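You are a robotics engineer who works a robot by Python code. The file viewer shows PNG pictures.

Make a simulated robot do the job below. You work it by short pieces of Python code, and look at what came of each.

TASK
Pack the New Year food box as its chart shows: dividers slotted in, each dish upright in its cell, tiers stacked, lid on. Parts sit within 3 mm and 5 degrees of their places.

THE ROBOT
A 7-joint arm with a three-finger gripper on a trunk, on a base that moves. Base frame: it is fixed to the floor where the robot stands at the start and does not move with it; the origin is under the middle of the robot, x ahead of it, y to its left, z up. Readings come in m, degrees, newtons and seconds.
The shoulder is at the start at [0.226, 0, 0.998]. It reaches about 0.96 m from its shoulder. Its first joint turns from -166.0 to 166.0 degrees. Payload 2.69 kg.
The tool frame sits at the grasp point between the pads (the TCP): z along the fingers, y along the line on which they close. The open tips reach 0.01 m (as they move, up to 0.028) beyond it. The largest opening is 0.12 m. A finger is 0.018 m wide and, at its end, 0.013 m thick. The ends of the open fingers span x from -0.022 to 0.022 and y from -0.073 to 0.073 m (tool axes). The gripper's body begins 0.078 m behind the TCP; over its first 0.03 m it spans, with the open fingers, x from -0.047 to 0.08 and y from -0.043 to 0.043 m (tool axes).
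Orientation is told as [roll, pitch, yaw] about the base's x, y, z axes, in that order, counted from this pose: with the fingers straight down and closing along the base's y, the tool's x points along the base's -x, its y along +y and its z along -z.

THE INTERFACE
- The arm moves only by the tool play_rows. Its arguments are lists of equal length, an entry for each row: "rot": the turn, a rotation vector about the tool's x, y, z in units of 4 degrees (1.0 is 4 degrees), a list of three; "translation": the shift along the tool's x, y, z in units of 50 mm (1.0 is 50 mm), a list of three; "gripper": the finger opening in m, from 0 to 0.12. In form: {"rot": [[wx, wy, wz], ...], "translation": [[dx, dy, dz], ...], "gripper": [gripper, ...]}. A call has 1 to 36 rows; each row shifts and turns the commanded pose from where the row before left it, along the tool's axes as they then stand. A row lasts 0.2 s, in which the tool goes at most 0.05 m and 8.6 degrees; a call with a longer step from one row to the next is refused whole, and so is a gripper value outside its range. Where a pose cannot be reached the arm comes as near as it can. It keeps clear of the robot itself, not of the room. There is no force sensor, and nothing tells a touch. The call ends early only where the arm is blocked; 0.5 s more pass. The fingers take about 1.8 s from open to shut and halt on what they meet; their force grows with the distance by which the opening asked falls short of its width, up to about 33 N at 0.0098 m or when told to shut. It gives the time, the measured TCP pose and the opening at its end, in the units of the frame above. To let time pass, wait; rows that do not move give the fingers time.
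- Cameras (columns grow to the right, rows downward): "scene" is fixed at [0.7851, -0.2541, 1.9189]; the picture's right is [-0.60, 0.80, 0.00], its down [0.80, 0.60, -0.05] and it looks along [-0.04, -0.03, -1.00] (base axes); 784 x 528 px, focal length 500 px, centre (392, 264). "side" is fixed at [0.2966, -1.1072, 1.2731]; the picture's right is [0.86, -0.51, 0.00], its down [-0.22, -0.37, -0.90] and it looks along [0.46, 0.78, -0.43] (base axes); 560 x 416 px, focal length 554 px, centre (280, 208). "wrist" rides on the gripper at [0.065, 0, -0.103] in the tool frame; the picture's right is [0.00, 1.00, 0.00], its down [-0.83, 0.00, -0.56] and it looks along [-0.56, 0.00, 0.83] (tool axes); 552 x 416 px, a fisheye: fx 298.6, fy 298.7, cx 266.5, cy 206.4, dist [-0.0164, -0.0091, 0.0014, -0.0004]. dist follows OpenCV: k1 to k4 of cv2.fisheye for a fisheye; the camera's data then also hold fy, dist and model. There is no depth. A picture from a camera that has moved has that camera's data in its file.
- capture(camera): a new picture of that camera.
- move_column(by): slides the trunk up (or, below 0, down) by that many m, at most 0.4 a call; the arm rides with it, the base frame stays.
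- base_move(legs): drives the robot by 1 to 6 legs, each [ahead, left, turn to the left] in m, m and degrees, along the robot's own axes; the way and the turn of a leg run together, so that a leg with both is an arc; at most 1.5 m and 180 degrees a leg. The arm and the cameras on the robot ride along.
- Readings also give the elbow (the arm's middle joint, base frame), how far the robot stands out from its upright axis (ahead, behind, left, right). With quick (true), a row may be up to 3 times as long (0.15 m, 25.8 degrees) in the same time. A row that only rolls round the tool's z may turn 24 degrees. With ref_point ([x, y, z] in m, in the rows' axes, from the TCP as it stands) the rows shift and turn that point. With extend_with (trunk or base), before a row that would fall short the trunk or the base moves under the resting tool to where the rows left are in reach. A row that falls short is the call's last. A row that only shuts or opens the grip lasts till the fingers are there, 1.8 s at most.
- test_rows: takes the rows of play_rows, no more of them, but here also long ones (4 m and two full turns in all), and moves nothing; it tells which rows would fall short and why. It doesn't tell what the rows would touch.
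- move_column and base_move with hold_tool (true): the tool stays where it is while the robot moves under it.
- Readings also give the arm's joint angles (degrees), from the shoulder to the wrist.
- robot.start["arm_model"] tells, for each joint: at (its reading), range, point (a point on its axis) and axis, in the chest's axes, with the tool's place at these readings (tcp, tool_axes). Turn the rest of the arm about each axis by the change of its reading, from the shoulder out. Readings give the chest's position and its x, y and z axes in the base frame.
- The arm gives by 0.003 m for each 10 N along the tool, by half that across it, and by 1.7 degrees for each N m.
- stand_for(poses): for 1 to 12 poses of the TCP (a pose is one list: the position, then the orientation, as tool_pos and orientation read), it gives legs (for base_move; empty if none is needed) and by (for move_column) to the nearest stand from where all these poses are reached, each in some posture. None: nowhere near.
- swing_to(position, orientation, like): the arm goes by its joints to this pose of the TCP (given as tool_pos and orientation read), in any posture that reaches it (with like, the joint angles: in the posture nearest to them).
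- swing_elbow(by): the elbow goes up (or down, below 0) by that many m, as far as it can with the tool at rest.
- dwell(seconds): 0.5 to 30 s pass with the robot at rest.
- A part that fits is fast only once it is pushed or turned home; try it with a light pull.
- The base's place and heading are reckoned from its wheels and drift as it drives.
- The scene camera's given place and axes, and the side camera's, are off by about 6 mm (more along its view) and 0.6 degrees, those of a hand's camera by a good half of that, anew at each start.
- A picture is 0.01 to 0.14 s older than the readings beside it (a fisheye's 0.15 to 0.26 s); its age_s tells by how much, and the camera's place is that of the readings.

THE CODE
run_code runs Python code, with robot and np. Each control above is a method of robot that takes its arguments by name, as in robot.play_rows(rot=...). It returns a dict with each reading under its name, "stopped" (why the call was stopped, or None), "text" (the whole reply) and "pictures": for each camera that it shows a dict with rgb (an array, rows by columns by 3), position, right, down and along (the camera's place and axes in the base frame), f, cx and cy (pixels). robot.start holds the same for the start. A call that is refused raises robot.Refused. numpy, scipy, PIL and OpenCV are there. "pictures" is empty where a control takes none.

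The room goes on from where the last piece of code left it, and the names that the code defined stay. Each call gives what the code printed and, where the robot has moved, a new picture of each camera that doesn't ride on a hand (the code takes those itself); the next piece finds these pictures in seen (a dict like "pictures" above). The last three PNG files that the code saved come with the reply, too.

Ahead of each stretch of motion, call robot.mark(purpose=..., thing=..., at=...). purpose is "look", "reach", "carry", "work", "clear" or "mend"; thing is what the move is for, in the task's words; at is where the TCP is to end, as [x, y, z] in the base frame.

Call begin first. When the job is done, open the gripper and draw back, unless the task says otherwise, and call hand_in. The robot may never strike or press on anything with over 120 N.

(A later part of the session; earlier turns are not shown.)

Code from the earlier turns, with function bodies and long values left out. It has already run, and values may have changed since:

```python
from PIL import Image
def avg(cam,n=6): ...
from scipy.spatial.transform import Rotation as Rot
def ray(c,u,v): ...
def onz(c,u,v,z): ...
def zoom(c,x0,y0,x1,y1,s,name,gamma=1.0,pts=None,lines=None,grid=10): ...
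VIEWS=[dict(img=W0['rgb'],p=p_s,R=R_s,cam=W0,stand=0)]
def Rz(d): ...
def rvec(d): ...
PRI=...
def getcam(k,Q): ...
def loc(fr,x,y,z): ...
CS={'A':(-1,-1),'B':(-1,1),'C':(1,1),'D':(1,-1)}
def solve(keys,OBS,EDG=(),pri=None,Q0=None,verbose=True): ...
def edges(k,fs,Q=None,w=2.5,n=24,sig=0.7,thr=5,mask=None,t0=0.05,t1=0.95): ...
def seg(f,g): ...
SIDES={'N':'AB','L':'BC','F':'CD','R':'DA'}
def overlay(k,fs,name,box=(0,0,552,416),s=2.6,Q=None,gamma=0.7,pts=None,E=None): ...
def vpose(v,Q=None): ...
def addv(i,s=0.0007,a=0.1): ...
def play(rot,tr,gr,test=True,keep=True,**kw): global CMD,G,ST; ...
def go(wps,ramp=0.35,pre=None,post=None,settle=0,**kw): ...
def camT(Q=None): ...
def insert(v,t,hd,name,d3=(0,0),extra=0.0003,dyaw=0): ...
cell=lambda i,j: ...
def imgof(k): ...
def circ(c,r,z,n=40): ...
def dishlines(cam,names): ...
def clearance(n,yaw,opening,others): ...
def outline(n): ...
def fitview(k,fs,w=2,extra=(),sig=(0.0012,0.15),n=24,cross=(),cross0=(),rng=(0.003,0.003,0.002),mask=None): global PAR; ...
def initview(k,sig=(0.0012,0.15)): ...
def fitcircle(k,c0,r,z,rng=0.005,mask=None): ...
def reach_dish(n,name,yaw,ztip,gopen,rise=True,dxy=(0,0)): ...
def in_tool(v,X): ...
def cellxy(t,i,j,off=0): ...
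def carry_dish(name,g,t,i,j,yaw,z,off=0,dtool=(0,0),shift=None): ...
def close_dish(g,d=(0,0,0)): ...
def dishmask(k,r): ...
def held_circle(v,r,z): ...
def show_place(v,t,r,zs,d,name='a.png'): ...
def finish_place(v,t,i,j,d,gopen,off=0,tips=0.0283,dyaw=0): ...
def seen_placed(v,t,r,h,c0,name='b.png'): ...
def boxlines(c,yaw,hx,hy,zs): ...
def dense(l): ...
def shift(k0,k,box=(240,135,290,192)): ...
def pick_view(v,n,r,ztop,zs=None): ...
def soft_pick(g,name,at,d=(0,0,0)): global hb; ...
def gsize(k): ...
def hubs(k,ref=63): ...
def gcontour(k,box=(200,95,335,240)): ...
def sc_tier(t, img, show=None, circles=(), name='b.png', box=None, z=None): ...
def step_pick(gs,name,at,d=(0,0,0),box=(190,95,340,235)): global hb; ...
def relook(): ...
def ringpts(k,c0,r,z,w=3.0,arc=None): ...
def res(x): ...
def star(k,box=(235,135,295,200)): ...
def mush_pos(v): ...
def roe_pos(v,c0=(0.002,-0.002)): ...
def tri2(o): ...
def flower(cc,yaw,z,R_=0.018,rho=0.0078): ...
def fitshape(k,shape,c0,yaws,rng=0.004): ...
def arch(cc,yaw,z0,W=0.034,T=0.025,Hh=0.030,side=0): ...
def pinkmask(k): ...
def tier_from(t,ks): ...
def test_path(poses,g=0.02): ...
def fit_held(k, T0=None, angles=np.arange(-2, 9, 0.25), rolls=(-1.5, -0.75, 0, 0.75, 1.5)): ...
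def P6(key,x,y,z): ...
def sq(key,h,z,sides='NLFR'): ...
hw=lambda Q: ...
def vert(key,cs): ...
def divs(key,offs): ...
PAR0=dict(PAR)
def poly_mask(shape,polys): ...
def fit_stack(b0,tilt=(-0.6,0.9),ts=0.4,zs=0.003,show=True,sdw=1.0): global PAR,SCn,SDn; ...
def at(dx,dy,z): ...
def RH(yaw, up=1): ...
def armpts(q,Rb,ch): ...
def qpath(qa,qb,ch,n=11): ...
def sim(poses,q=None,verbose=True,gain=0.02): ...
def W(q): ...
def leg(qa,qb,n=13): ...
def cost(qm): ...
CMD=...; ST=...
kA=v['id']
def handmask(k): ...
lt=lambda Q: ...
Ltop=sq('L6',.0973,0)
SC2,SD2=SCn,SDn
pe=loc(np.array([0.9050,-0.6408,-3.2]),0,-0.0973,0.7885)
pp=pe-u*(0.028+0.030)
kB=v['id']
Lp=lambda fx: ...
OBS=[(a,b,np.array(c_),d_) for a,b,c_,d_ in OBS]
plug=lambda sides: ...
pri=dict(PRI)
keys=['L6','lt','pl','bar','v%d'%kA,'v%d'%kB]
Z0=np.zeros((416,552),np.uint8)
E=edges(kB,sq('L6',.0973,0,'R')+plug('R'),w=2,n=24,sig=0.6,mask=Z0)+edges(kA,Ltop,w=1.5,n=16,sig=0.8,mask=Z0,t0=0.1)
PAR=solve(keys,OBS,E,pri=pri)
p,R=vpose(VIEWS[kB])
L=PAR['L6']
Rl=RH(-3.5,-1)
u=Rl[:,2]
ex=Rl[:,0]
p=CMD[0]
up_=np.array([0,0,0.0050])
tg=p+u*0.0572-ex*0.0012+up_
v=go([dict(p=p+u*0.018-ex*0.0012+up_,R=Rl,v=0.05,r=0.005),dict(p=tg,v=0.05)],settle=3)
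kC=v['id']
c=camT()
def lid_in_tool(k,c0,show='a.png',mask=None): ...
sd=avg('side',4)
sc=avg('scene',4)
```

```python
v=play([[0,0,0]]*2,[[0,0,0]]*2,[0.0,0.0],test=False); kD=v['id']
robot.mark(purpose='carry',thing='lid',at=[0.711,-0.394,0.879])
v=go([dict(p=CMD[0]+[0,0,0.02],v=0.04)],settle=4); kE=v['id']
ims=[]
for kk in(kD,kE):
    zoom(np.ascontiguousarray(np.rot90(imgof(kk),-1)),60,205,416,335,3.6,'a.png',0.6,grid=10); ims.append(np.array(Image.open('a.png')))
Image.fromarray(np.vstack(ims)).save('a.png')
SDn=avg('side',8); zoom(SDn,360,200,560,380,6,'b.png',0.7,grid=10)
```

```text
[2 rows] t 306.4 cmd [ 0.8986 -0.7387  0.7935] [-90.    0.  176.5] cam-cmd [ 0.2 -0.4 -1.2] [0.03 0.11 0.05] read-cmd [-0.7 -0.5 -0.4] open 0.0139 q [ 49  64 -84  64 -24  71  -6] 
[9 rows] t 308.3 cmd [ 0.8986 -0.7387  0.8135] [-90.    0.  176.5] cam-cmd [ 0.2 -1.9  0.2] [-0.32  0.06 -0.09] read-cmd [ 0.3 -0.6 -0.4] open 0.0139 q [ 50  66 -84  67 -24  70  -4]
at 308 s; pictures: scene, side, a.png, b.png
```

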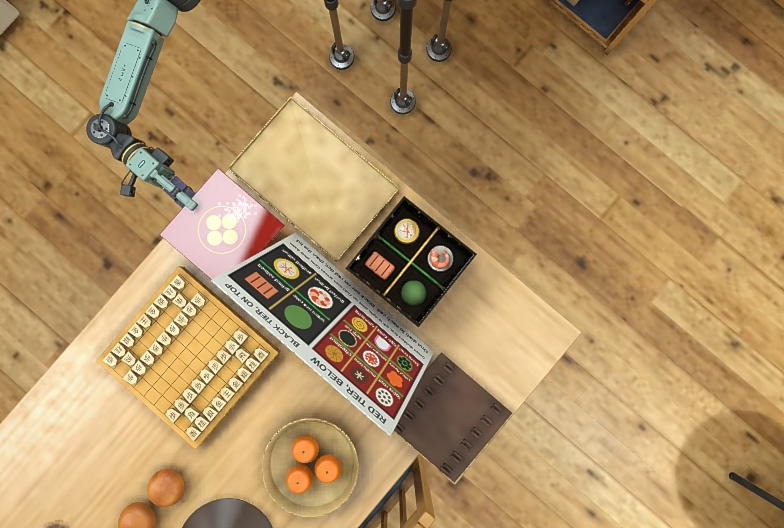

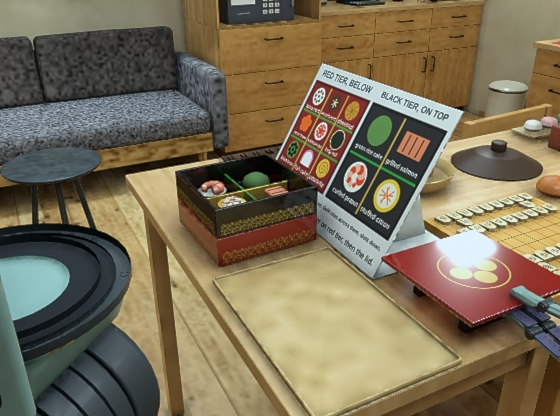

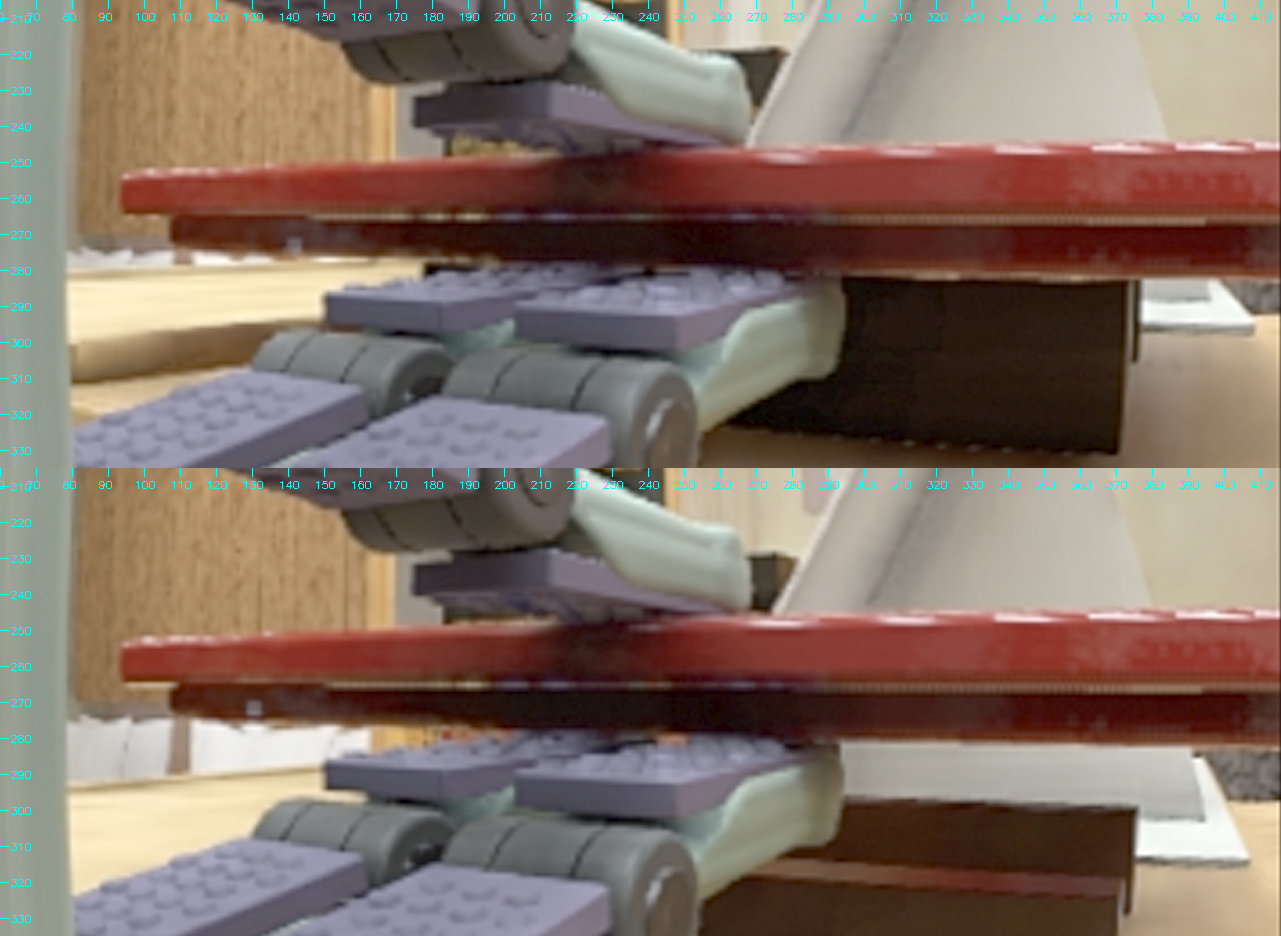

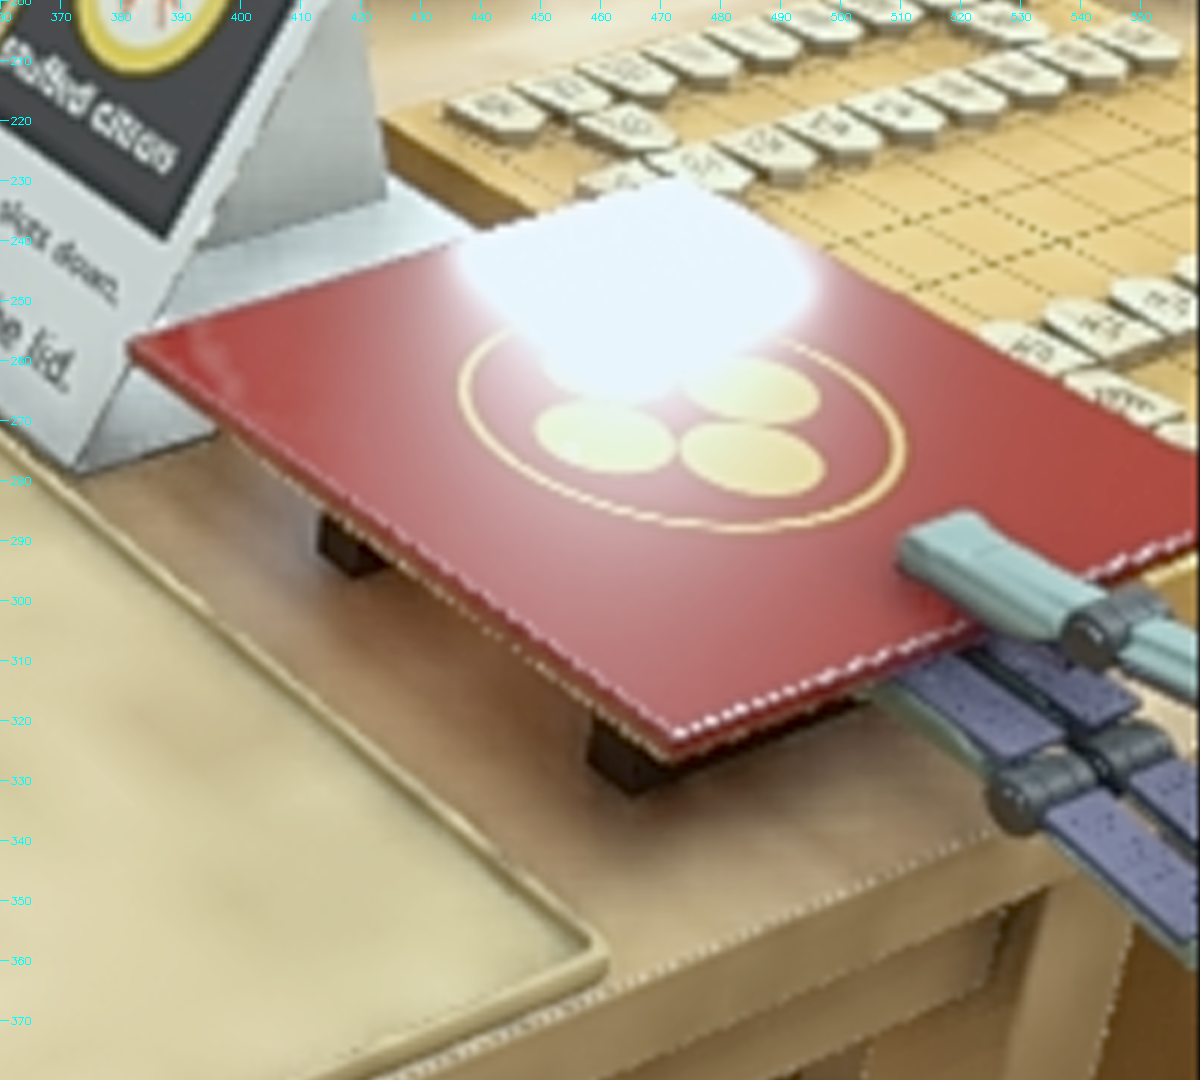

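```python
STK=np.array([0.7130,-0.2622,-1.66]); Rp=RH(-1.9,-1); hv=loc(STK,-0.0015,-0.1328,0.897); print(hv)
ch=np.array(ST['chest position']); poses=[([0.885,-0.742,0.87],Rl),([0.74,-0.73,0.917],Rl),([hv[0],hv[1],0.917],Rp),(hv,Rp),(hv+[0,0,-0.016],Rp),(hv+[0,-0.03,-0.012],Rp),(hv+[0,-0.12,0.03],Rp)]
print(test_path(poses,0.0)); sim(poses)
```

```text
[ 0.70765362 -0.39490081  0.897     ]
every row is in reach
   [ 52.  67. -83.  71. -23.  68.  -1.] err 0.0 elbow [ 0.53 -1.06  0.86] wrist [ 0.88 -0.98  0.84]
   [ 54.  69. -83.  75. -23.  67.   1.] err 0.0 elbow [ 0.52 -1.07  0.87] wrist [ 0.87 -0.98  0.87]
   [ 66.  69. -86.  95. -24.  59.   7.] err 0.0 elbow [ 0.46 -1.11  0.87] wrist [ 0.8  -0.97  0.89]
   [ 76.  69. -88. 111. -25.  54.  11.] err 0.0 elbow [ 0.41 -1.13  0.87] wrist [ 0.73 -0.96  0.92]
   [ 59.  71. -92. 119. -31.  29.  15.] err 0.0 elbow [ 0.5  -1.09  0.88] wrist [ 0.71 -0.8   0.92]
   [ 34.  75. -93. 113. -34.   9.  19.] err 0.0 elbow [ 0.6  -0.98  0.91] wrist [ 0.7  -0.63  0.92]
   [ 34.  74. -94. 113. -34.   9.  18.] err 0.0 elbow [ 0.6  -0.98  0.9 ] wrist [ 0.7  -0.63  0.91]
   [ 34.  73. -94. 113. -35.  10.  17.] err 0.0 elbow [ 0.6  -0.98  0.89] wrist [ 0.7  -0.63  0.9 ]
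   [ 34.  71. -95. 112. -35.  10.  17.] err 0.0 elbow [ 0.59 -0.98  0.88] wrist [ 0.7  -0.63  0.89]
   [ 35.  70. -95. 112. -36.  11.  16.] err 0.0 elbow [ 0.59 -0.98  0.88] wrist [ 0.7  -0.63  0.88]
   [ 37.  70. -95. 113. -36.  12.  16.] err 0.0 elbow [ 0.59 -0.99  0.87] wrist [ 0.7  -0.65  0.88]
   [ 39.  70. -95. 114. -36.  13.  16.] err 0.0 elbow [ 0.58 -1.    0.87] wrist [ 0.7  -0.66  0.88]
   [ 46.  72. -94. 118. -34.  17.  17.] err 0.0 elbow [ 0.56 -1.04  0.89] wrist [ 0.7  -0.71  0.91]
   [ 53.  73. -92. 121. -32.  22.  18.] err 0.0 elbow [ 0.53 -1.07  0.89] wrist [ 0.7  -0.75  0.93]
at 308 s; pictures: scene, side
```

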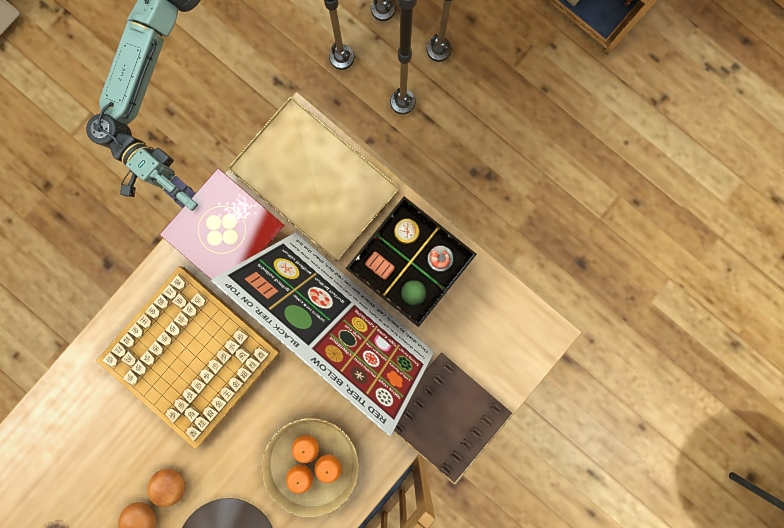

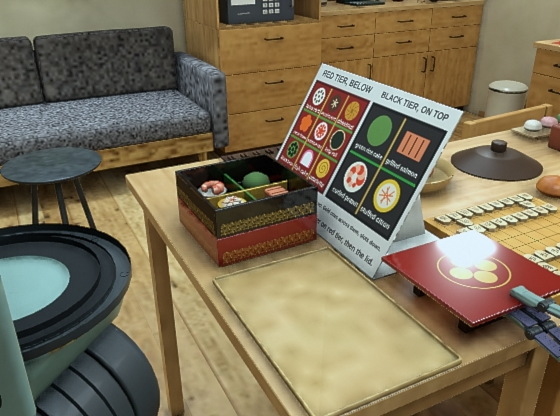

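```python
robot.mark(purpose='carry',thing='lid',at=[hv[0]+0.002,hv[1]+0.004,0.881])
w=[dict(p=[0.885,-0.742,0.87],v=0.12,r=0.03),dict(p=[0.74,-0.73,0.917],v=0.18,r=0.04),dict(p=[hv[0],hv[1],0.917],R=Rp,v=0.18,r=0.012),dict(p=hv,v=0.05)]
v=go(w,ramp=0.45,settle=4); kF=v['id']; print(ST['elbow'])
SC3=avg('scene',10); SD3=avg('side',10)
zoom(np.ascontiguousarray(np.rot90(imgof(kF),-1)),40,190,416,400,3.4,'a.png',0.6,grid=10); zoom(SD3,160,130,350,280,6,'b.png',0.7,grid=10); zoom(SC3,320,170,490,340,6,'c.png',0.8,grid=10)
```

```text
[24 rows] t 313.2 cmd [ 0.7077 -0.3949  0.897 ] [-90.    0.  178.1] cam-cmd [ 0.5 -0.6 -0.4] [-0.17  0.27  0.33] read-cmd [ 0.6 -0.3  0.5] open 0.0139 q [ 34  72 -94 112 -34  10  16] 
[0.5928, -0.9751, 0.8896]
at 313 s; pictures: scene, side, a.png, b.png, c.png
```

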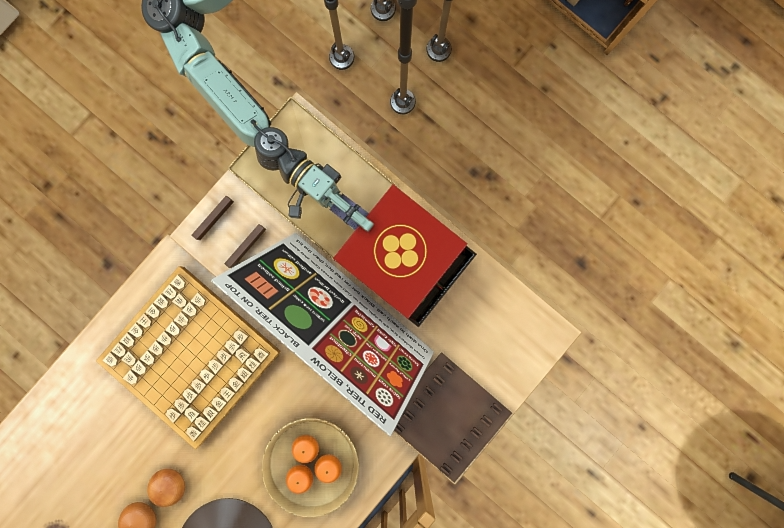

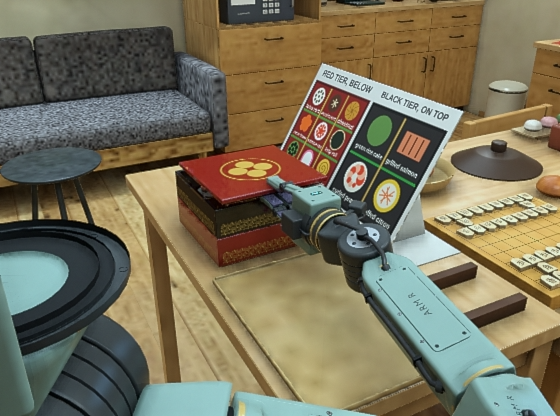

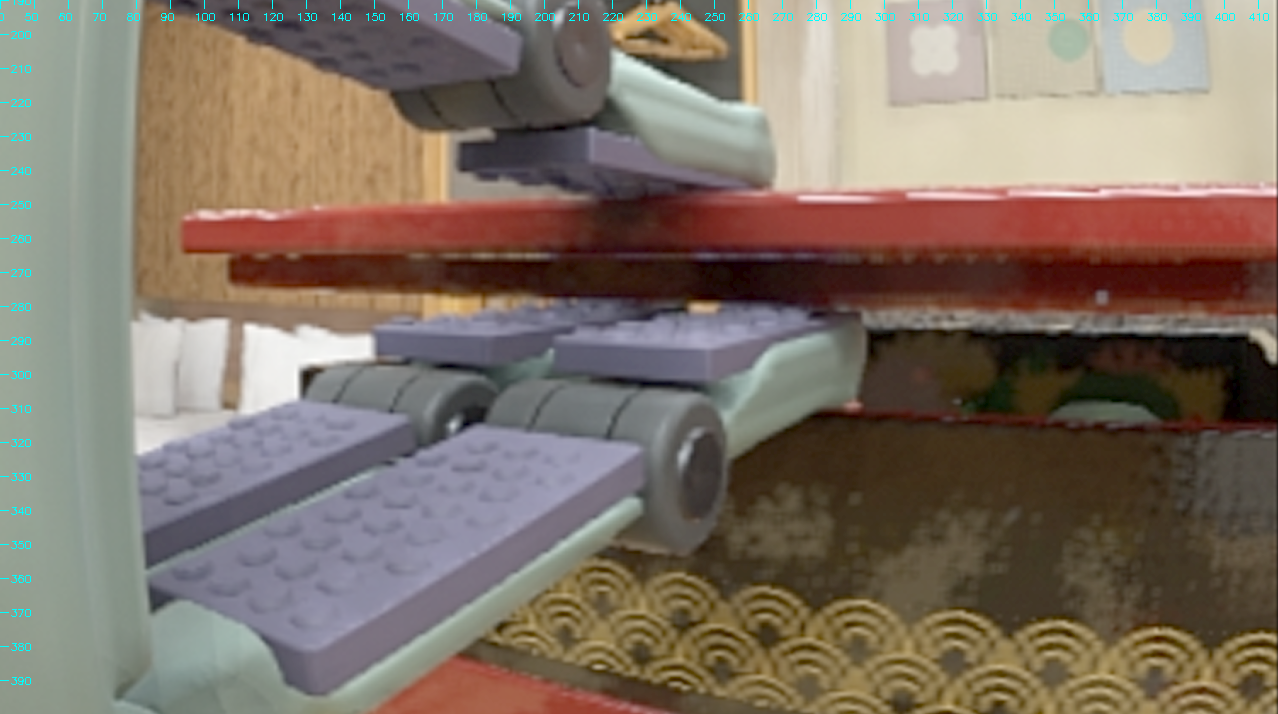

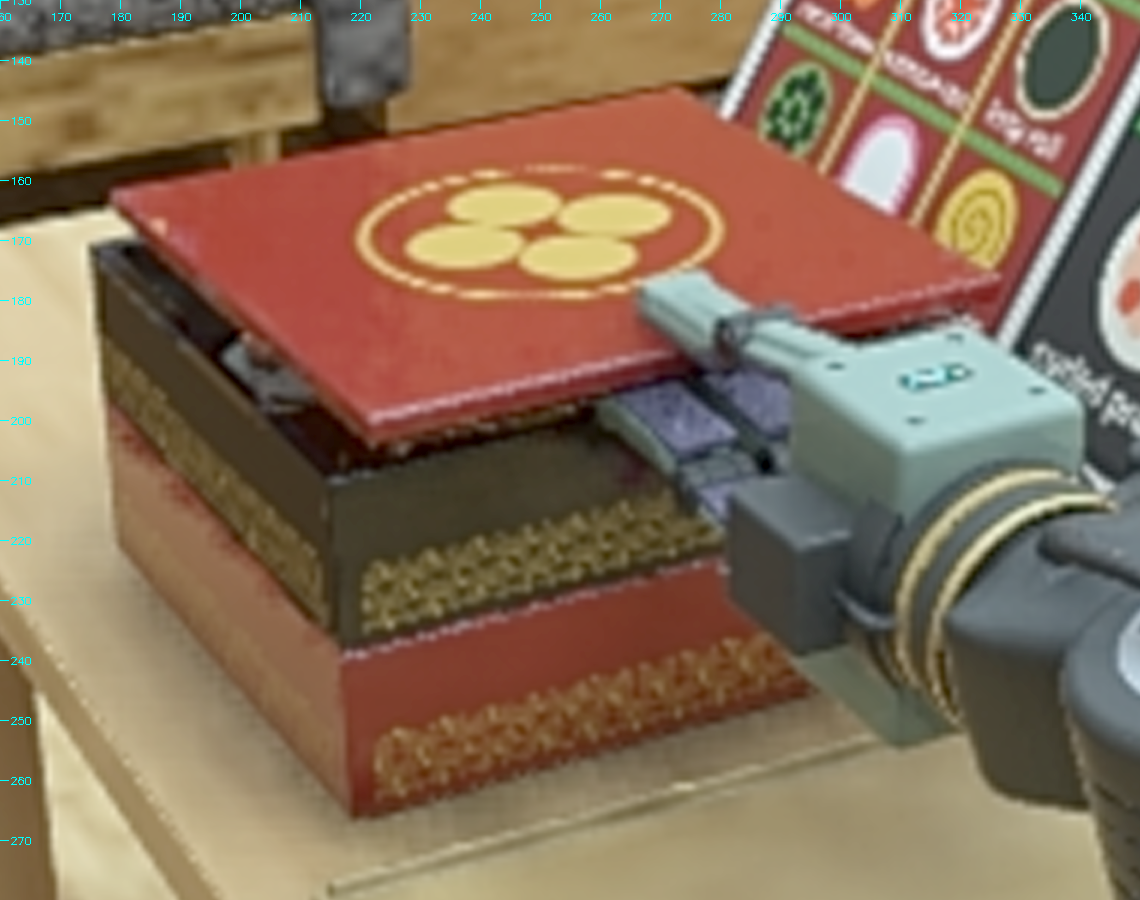

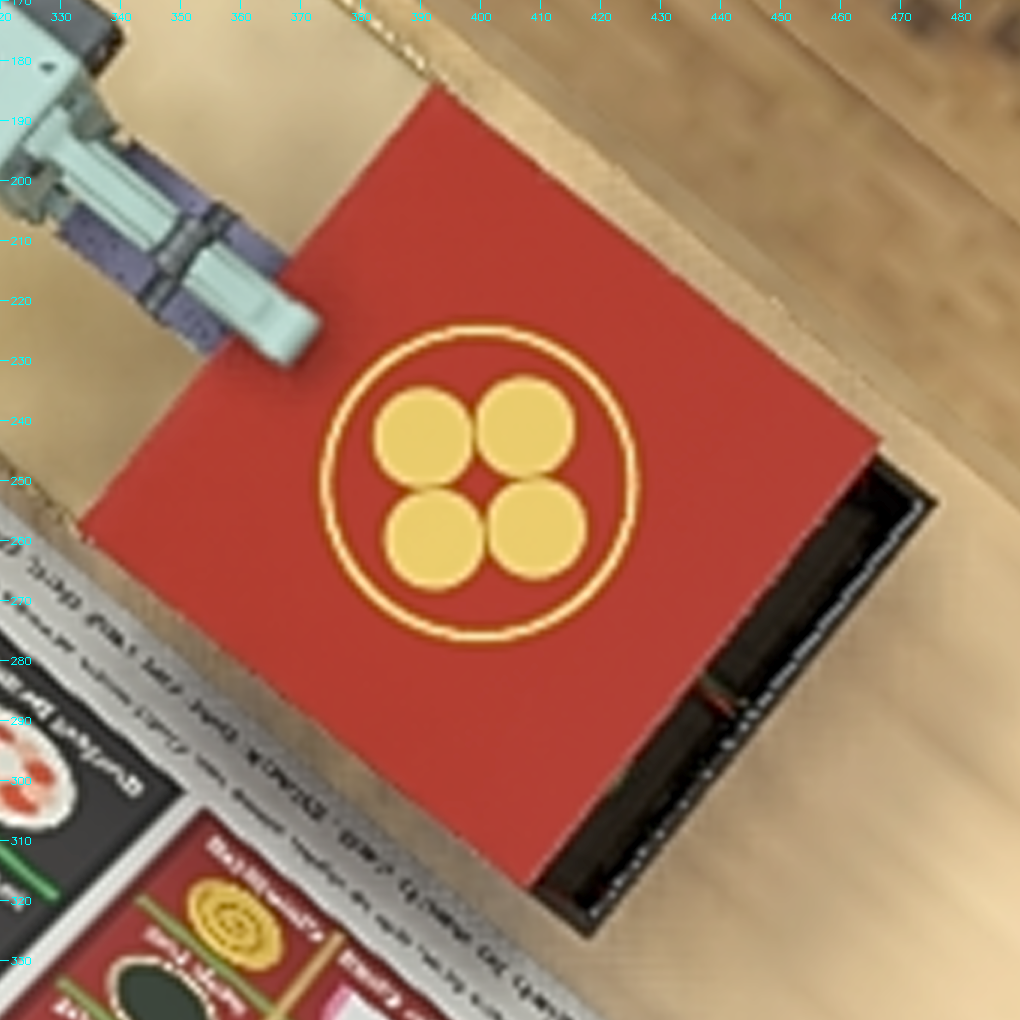

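```python
PAR['sct'],PAR['scr'],PAR['sdt'],PAR['sdr']=[PAR0[k_] for k_ in('sct','scr','sdt','sdr')]
pri=dict(PRI); PAR['B6']=np.array([0.7141,-0.2680,0.8725,0,0,-1.66]); pri['B6']=(PAR['B6'].copy(),np.array([.01,.01,1e-5,1e-3,1e-3,2])); SCn=SC2
for w_ in(2.5,1.5,1.5): PAR=solve(['B6'],[],edges('sc',sq('B6',.0973,0),w=w_,n=40,sig=0.3),pri=pri,verbose=False)
print('stack',PAR['B6'].round(4)); BK=PAR['B6'].copy()
# side camera tied to the stack
SDn=SD2; pri.update(sdt=(PAR0['sdt'],0.004),sdr=(PAR0['sdr'],0.03))
for w_ in(2.5,1.5,1.5): PAR=solve(['sdt','sdr'],[],edges('sd',sq('B6',.0973,0)+vert('B6','ABD'),w=w_,n=16,sig=0.4),pri=pri,verbose=False)
def fit_lid(sc,sd,l0,zs=0.001,ts=(1,1),msc=None,msd=None,show=True):
    global PAR,SCn,SDn
    SCn,SDn=sc,sd; PAR['L6']=np.array(l0,float); pri=dict(PRI); pri['L6']=(PAR['L6'].copy(),np.array([.01,.01,zs,ts[0],ts[1],2]))
    for w_ in(4,2.5,1.5,1.5):
        E=edges('sc',Ltop,w=w_,n=40,sig=0.3,mask=msc)+(edges('sd',sq('L6',.0973,0,'NLFR'),w=min(w_,2),n=20,sig=0.6,mask=msd) if w_<3 else [])
        PAR=solve(['L6'],[],E,pri=pri,verbose=False)
    L=PAR['L6']; o=[Rz(-BK[5])@(P6('L6',CS[c_][0]*.0973,CS[c_][1]*.0973,-0.008)(PAR)-P6('B6',CS[c_][0]*.0973,CS[c_][1]*.0973,0)(PAR))*1000 for c_ in 'ABCD']
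    print('lid',L.round(4),'\nplate underside over rim corners (near-right, near-left, far-left, far-right)\n',np.round(o,1),'dyaw',round(L[5]-BK[5],2))
    if show: overlay('sd',Ltop+sq('B6',.0973,0)+vert('B6','ABD'),'b.png',box=(160,130,350,280),s=6); overlay('sc',Ltop+sq('B6',.0973,0),'c.png',box=(320,170,490,340),s=6,gamma=0.9)
    return np.array(o)
msc=poly_mask((528,784),[[(330,185),(378,210),(378,232),(352,236),(325,215)]]); msd=poly_mask((416,560),[[(262,172),(300,172),(345,190),(345,260),(258,215)]])
o=fit_lid(SC3,SD3,[0.7120,-0.297,0.8725+0.0275,-1.4,0,-1.7],zs=0.002,msc=msc,msd=msd)
# rim of the right wall in the wrist picture
c=camT(); im=imgof(kF).astype(float)
for row in (10,50,90,115):
    g=im[row-3:row+4,300:330,0].mean(0)-im[row-3:row+4,300:330,1].mean(0); col=300+g.argmax(); o_,d_=ray(c,col,row); X=o_+d_*(0.036-o_[2])/d_[2]; print(row,col,(X*1000).round(1))
for nm,(u_,v_) in dict(rimcorner=(297.5,286.8),lidcorner=(252.5,321.5)).items():
    o_,d_=ray(c,u_,v_); print(nm,[((o_+d_*(z_-o_[2])/d_[2])*1000).round(1) for z_ in((0.034,0.036,0.038) if nm[0]=='r' else (0.005,0.0065,0.008))])
```

```text
stack [ 0.7142 -0.267   0.8725 -0.      0.     -1.8351]
lid [ 0.7131 -0.2964  0.9031 -0.1628 -0.1374 -1.6982] 
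plate underside over rim corners (near-right, near-left, far-left, far-right)
 [[  0.  -29.6  22.6]
 [ -0.4 -29.6  22.1]
 [ -0.4 -29.1  22.5]
 [  0.  -29.1  23.1]] dyaw 0.14
10 315 [74.7 22.  36. ]
50 315 [55.4 22.5 36. ]
90 313 [35.9 22.5 36. ]
115 311 [23.3 22.2 36. ]
rimcorner [array([-95.8,  22.8,  34. ]), array([-98.1,  23.1,  36. ]), array([-100.5,   23.4,   38. ])]
lidcorner [array([-96.6,  -7.7,   5. ]), array([-98.8,  -7.8,   6.5]), array([-101. ,   -7.9,    8. ])]
at 313 s; pictures: b.png, c.png
```

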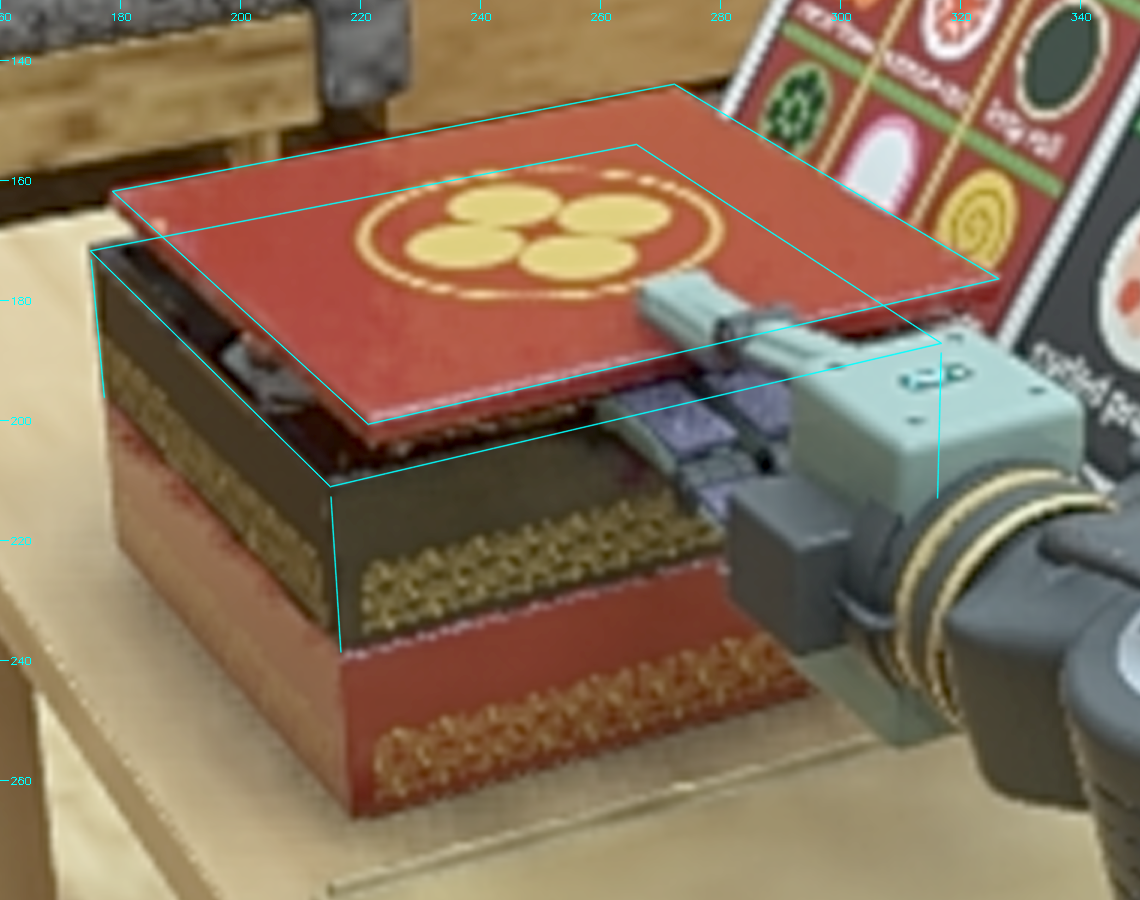

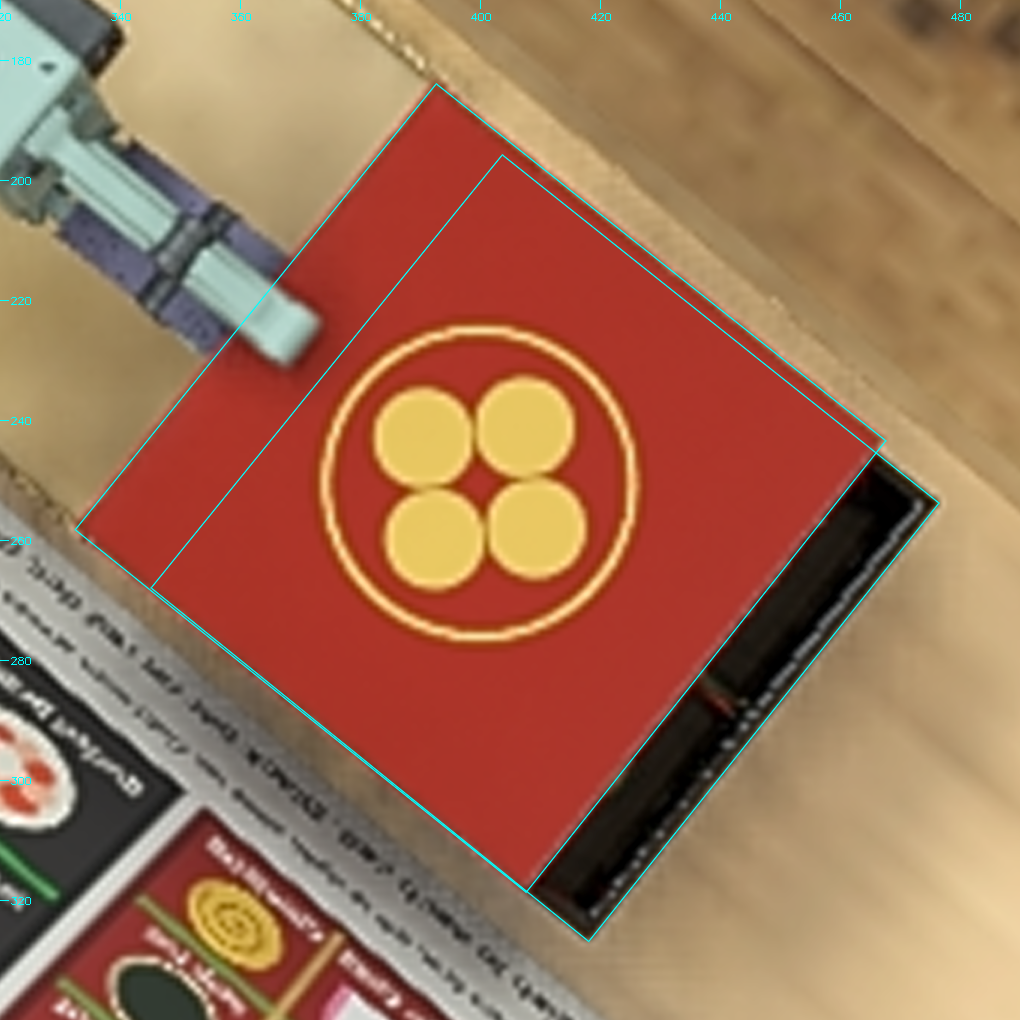

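```python
p=CMD[0].copy(); Zs=Rz(-1.8); Rq=Rz(-0.12)@rvec([-0.5,0,0])@CMD[1]
v=go([dict(p=p+Zs@[0.0002,0.0045,-0.005],R=Rq,v=0.03,r=0.002),dict(p=p+Zs@[0.0002,0.0045,-0.0154],v=0.02)],ramp=0.25,settle=3); kG=v['id']
SC4=avg('scene',10); SD4=avg('side',10)
o=fit_lid(SC4,SD4,[0.7135,-0.292,0.8725+0.0115,-1.0,0,-1.8],zs=0.002,msc=msc,msd=poly_mask((416,560),[[(258,178),(300,178),(345,195),(345,270),(254,225)]]),show=False)
zoom(np.ascontiguousarray(np.rot90(imgof(kG),-1)),40,210,416,350,3.4,'a.png',0.6,grid=10); zoom(SD4,160,135,340,250,7,'b.png',0.7,grid=10)
```

```text
[8 rows] t 314.9 cmd [ 0.708  -0.3904  0.8816] [-89.5    0.02 177.98] cam-cmd [ 0.8 -2.3  0.3] [-0.01  0.11  0.  ] read-cmd [ 0.5 -0.9 -0.7] open 0.0139 q [ 34  71 -95 111 -35  10  15] 
lid [ 0.7138 -0.2922  0.887  -0.9956 -0.7329 -2.0174] 
plate underside over rim corners (near-right, near-left, far-left, far-right)
 [[  0.2 -25.    6.9]
 [  0.9 -25.1   3.5]
 [  0.8 -25.7   6. ]
 [  0.2 -25.6   9.4]] dyaw -0.18
at 315 s; pictures: scene, side, a.png, b.png
```

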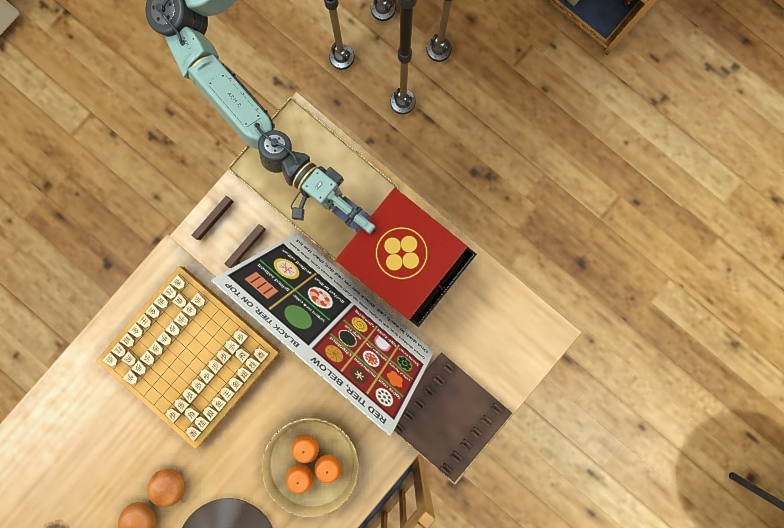

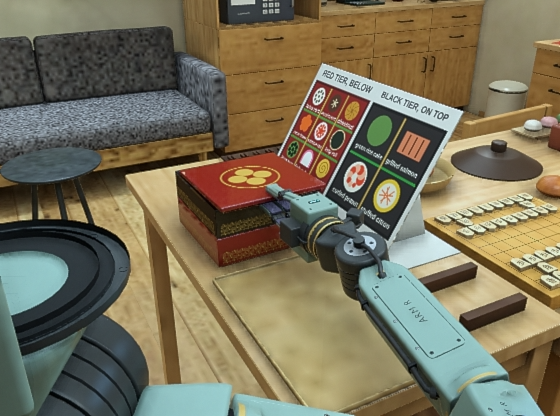

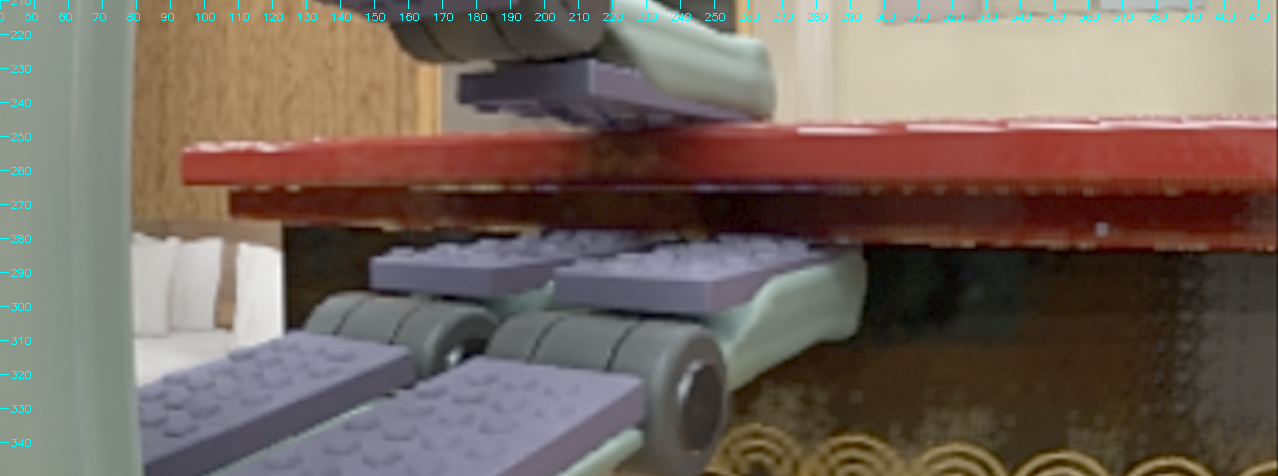

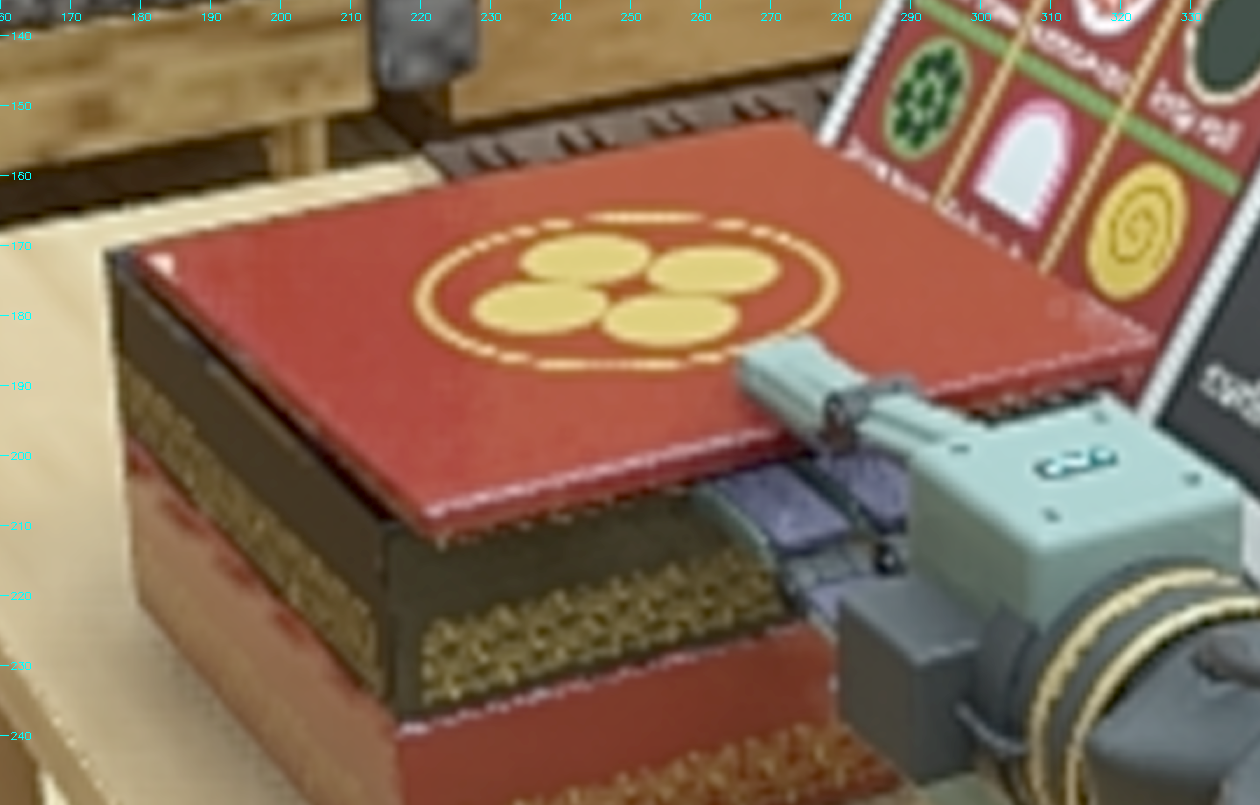

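```python
p=CMD[0].copy()
v=go([dict(p=p+[-0.0001,0,-0.0009],R=Rz(0.14)@CMD[1],v=0.01)],ramp=0.2,settle=1)
robot.mark(purpose='clear',thing='lid',at=(CMD[0]-CMD[1][:,2]*0.026).tolist())
v=play([[0,0,0]]*3,[[0,0,0]]*3,[0.024]*3,test=False); kH=v['id']
SC5=avg('scene',10); SD5=avg('side',10); msd2=poly_mask((416,560),[[(258,174),(300,174),(345,195),(345,270),(254,228)]])
o=fit_lid(SC5,SD5,[0.7135,-0.292,0.8725+0.0115,-1.0,0,-1.8],zs=0.002,msc=msc,msd=msd2,show=False)
zoom(np.ascontiguousarray(np.rot90(imgof(kH),-1)),40,210,416,350,3.4,'a.png',0.6,grid=10); zoom(SD5,160,135,340,250,7,'b.png',0.7,grid=10); zoom(SC5,320,170,490,340,6,'c.png',0.8,grid=10)
```

```text
[2 rows] t 315.4 cmd [ 0.7079 -0.3904  0.8807] [-89.5    0.02 178.12] cam-cmd [ 0.9 -2.3  1.2] [-0.01  0.1  -0.14] read-cmd [ 0.6 -0.9  0.2] open 0.0139 q [ 34  71 -95 111 -35  10  15] 
[3 rows] t 316.4 cmd [ 0.7079 -0.3904  0.8807] [-89.5    0.02 178.12] cam-cmd [ 0.9 -1.6 -1.1] [-0.05  0.05 -0.16] read-cmd [ 0.9 -0.8 -0.3] open 0.0236 q [ 34  71 -95 111 -35  10  15] 
lid [ 0.7138 -0.2922  0.8863 -1.2679 -0.5261 -2.0136] 
plate underside over rim corners (near-right, near-left, far-left, far-right)
 [[  0.2 -25.    7. ]
 [  0.8 -25.1   2.7]
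 [  0.8 -25.7   4.5]
 [  0.2 -25.6   8.8]] dyaw -0.18
at 316 s; pictures: scene, side, a.png, b.png, c.png
```

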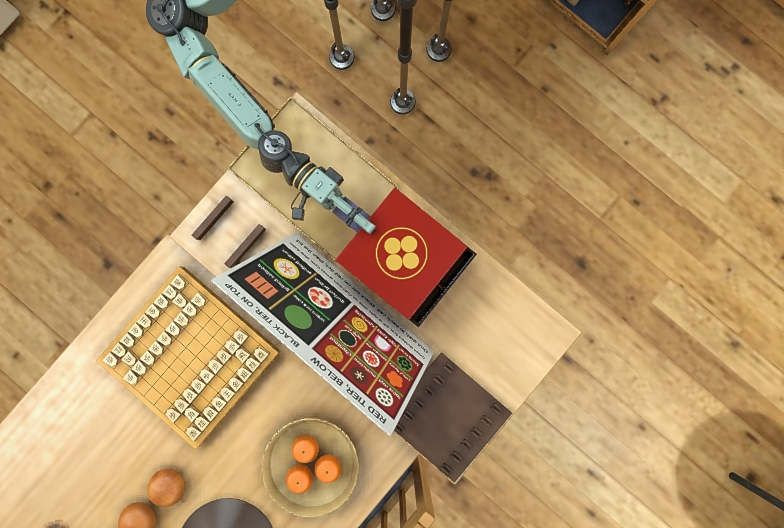

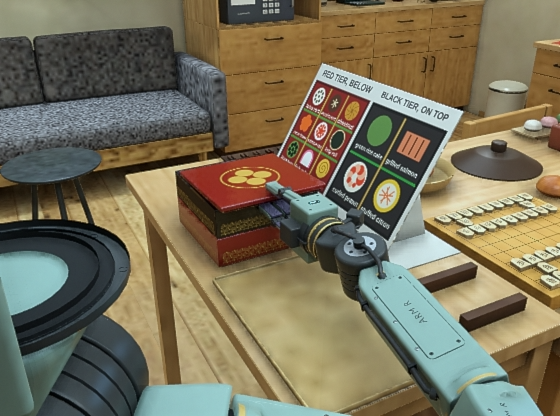

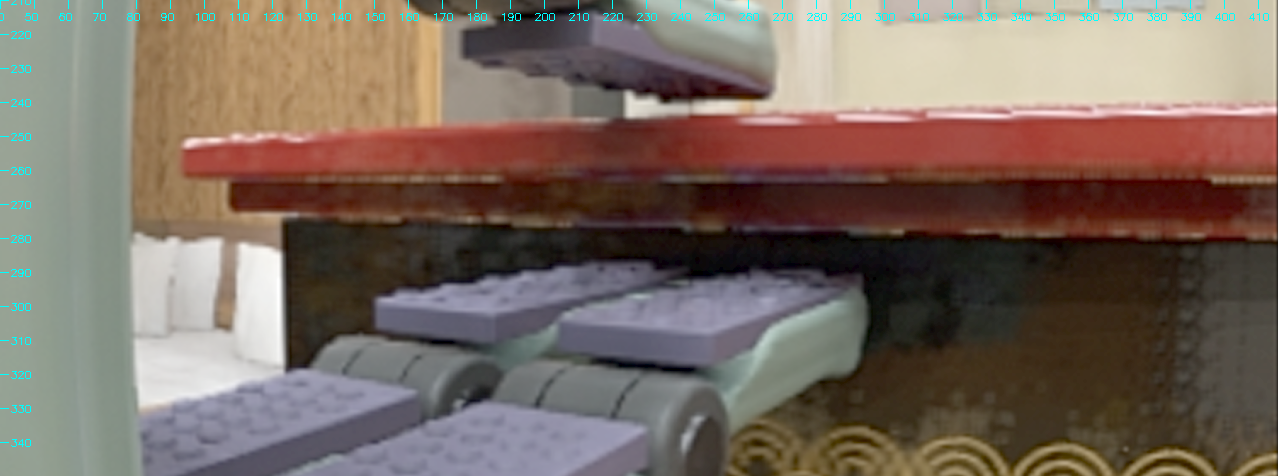

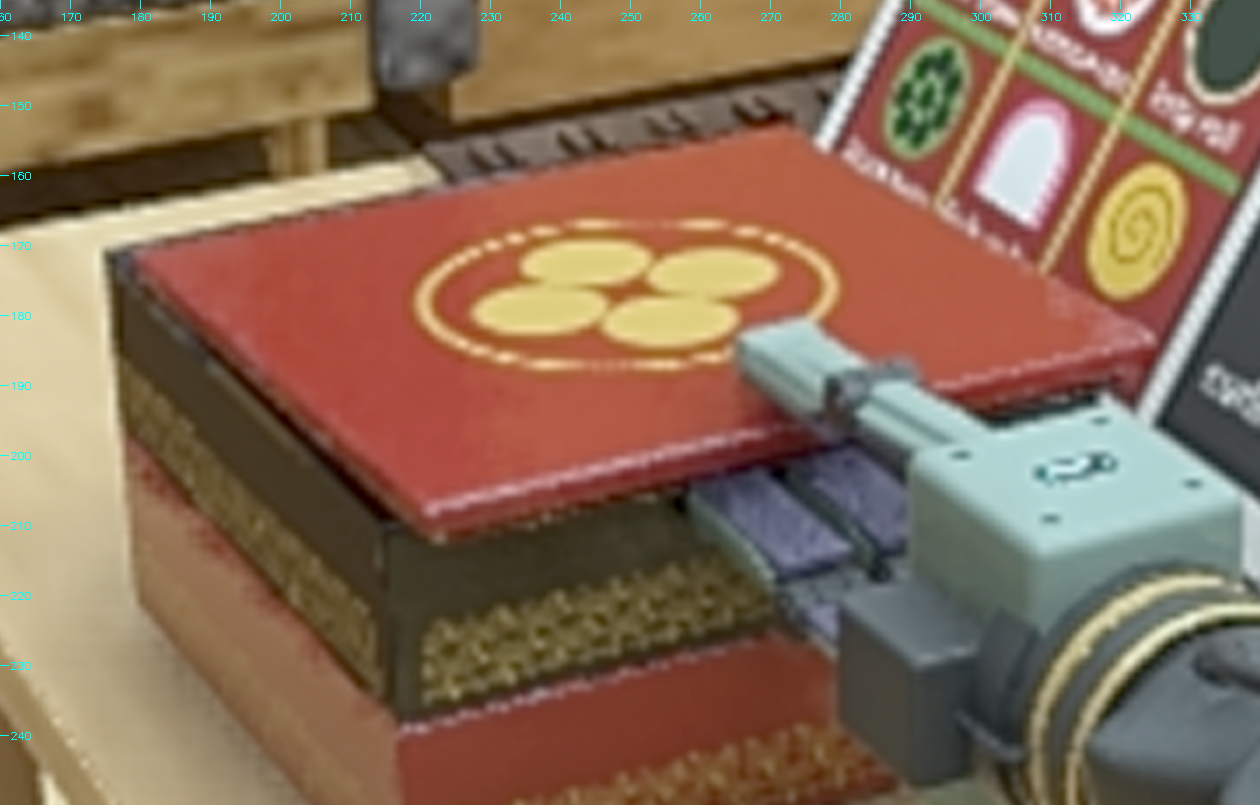

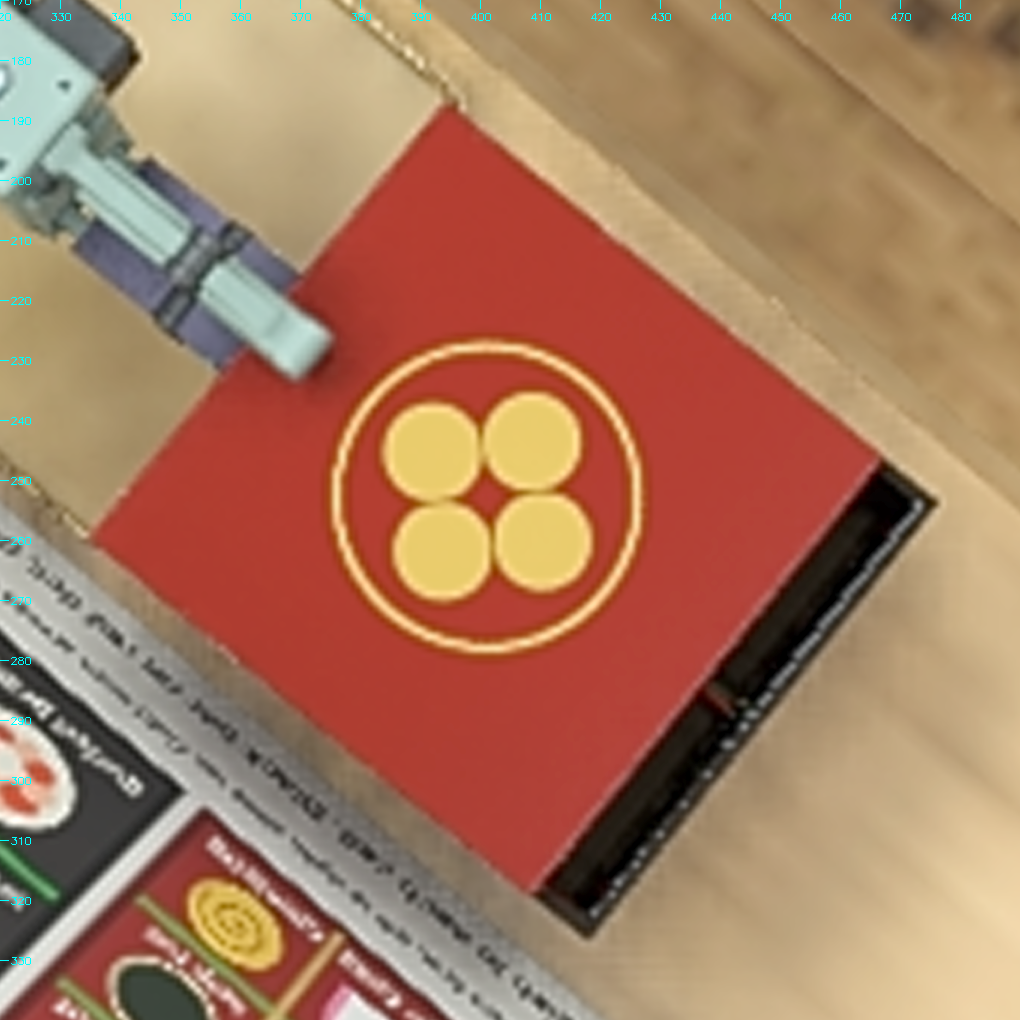

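```python
p=CMD[0].copy(); u=Rz(-1.85)@np.array([0,1.,0]); zz=np.array([0,0,1.])
v=go([dict(p=p-u*0.027+zz*0.001,v=0.06)],ramp=0.2)
tg=p+u*0.0037+zz*0.0065
robot.mark(purpose='work',thing='lid',at=tg.tolist())
v=go([dict(p=p-u*0.027+zz*0.0065,g=0.0,v=0.012,r=0.001),dict(p=tg,v=0.025)],ramp=0.2,settle=3); kI=v['id']
SC6=avg('scene',10); SD6=avg('side',10)
o=fit_lid(SC6,SD6,[0.7142,-0.2675,0.8725+0.008,0,0,-1.8],zs=0.003,msc=msc,msd=msd2,show=False)
zoom(np.ascontiguousarray(np.rot90(imgof(kI),-1)),40,210,416,400,3.4,'a.png',0.6,grid=10); zoom(SD6,160,135,340,250,7,'b.png',0.7,grid=10); zoom(SC6,320,170,490,340,6,'c.png',0.8,grid=10)
```

```text
[4 rows] t 317.6 cmd [ 0.707  -0.4174  0.8817] [-89.5    0.02 178.12] cam-cmd [ 0.8 -2.9  1.5] [-0.03  0.03 -0.1 ] read-cmd [ 1.5 -0.  -0.2] open 0.0236 q [ 38  70 -96 114 -34  12  14] 
[13 rows] t 320.5 cmd [ 0.708  -0.3867  0.8872] [-89.5    0.02 178.12] cam-cmd [ 1.  -1.2 -1.6] [-0.04  0.05 -0.25] read-cmd [-0.2 -0.8 -0.4] open 0.0 q [ 33  72 -95 111 -34   9  15] 
lid [ 0.7148 -0.2667  0.8828  1.3182 -0.0865 -1.8488] 
plate underside over rim corners (near-right, near-left, far-left, far-right)
 [[ 0.5  0.6 -0.1]
 [ 0.6  0.5  4.4]
 [ 0.6  0.5  4.7]
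 [ 0.5  0.5  0.2]] dyaw -0.01
at 321 s; pictures: scene, side, a.png, b.png, c.png
```

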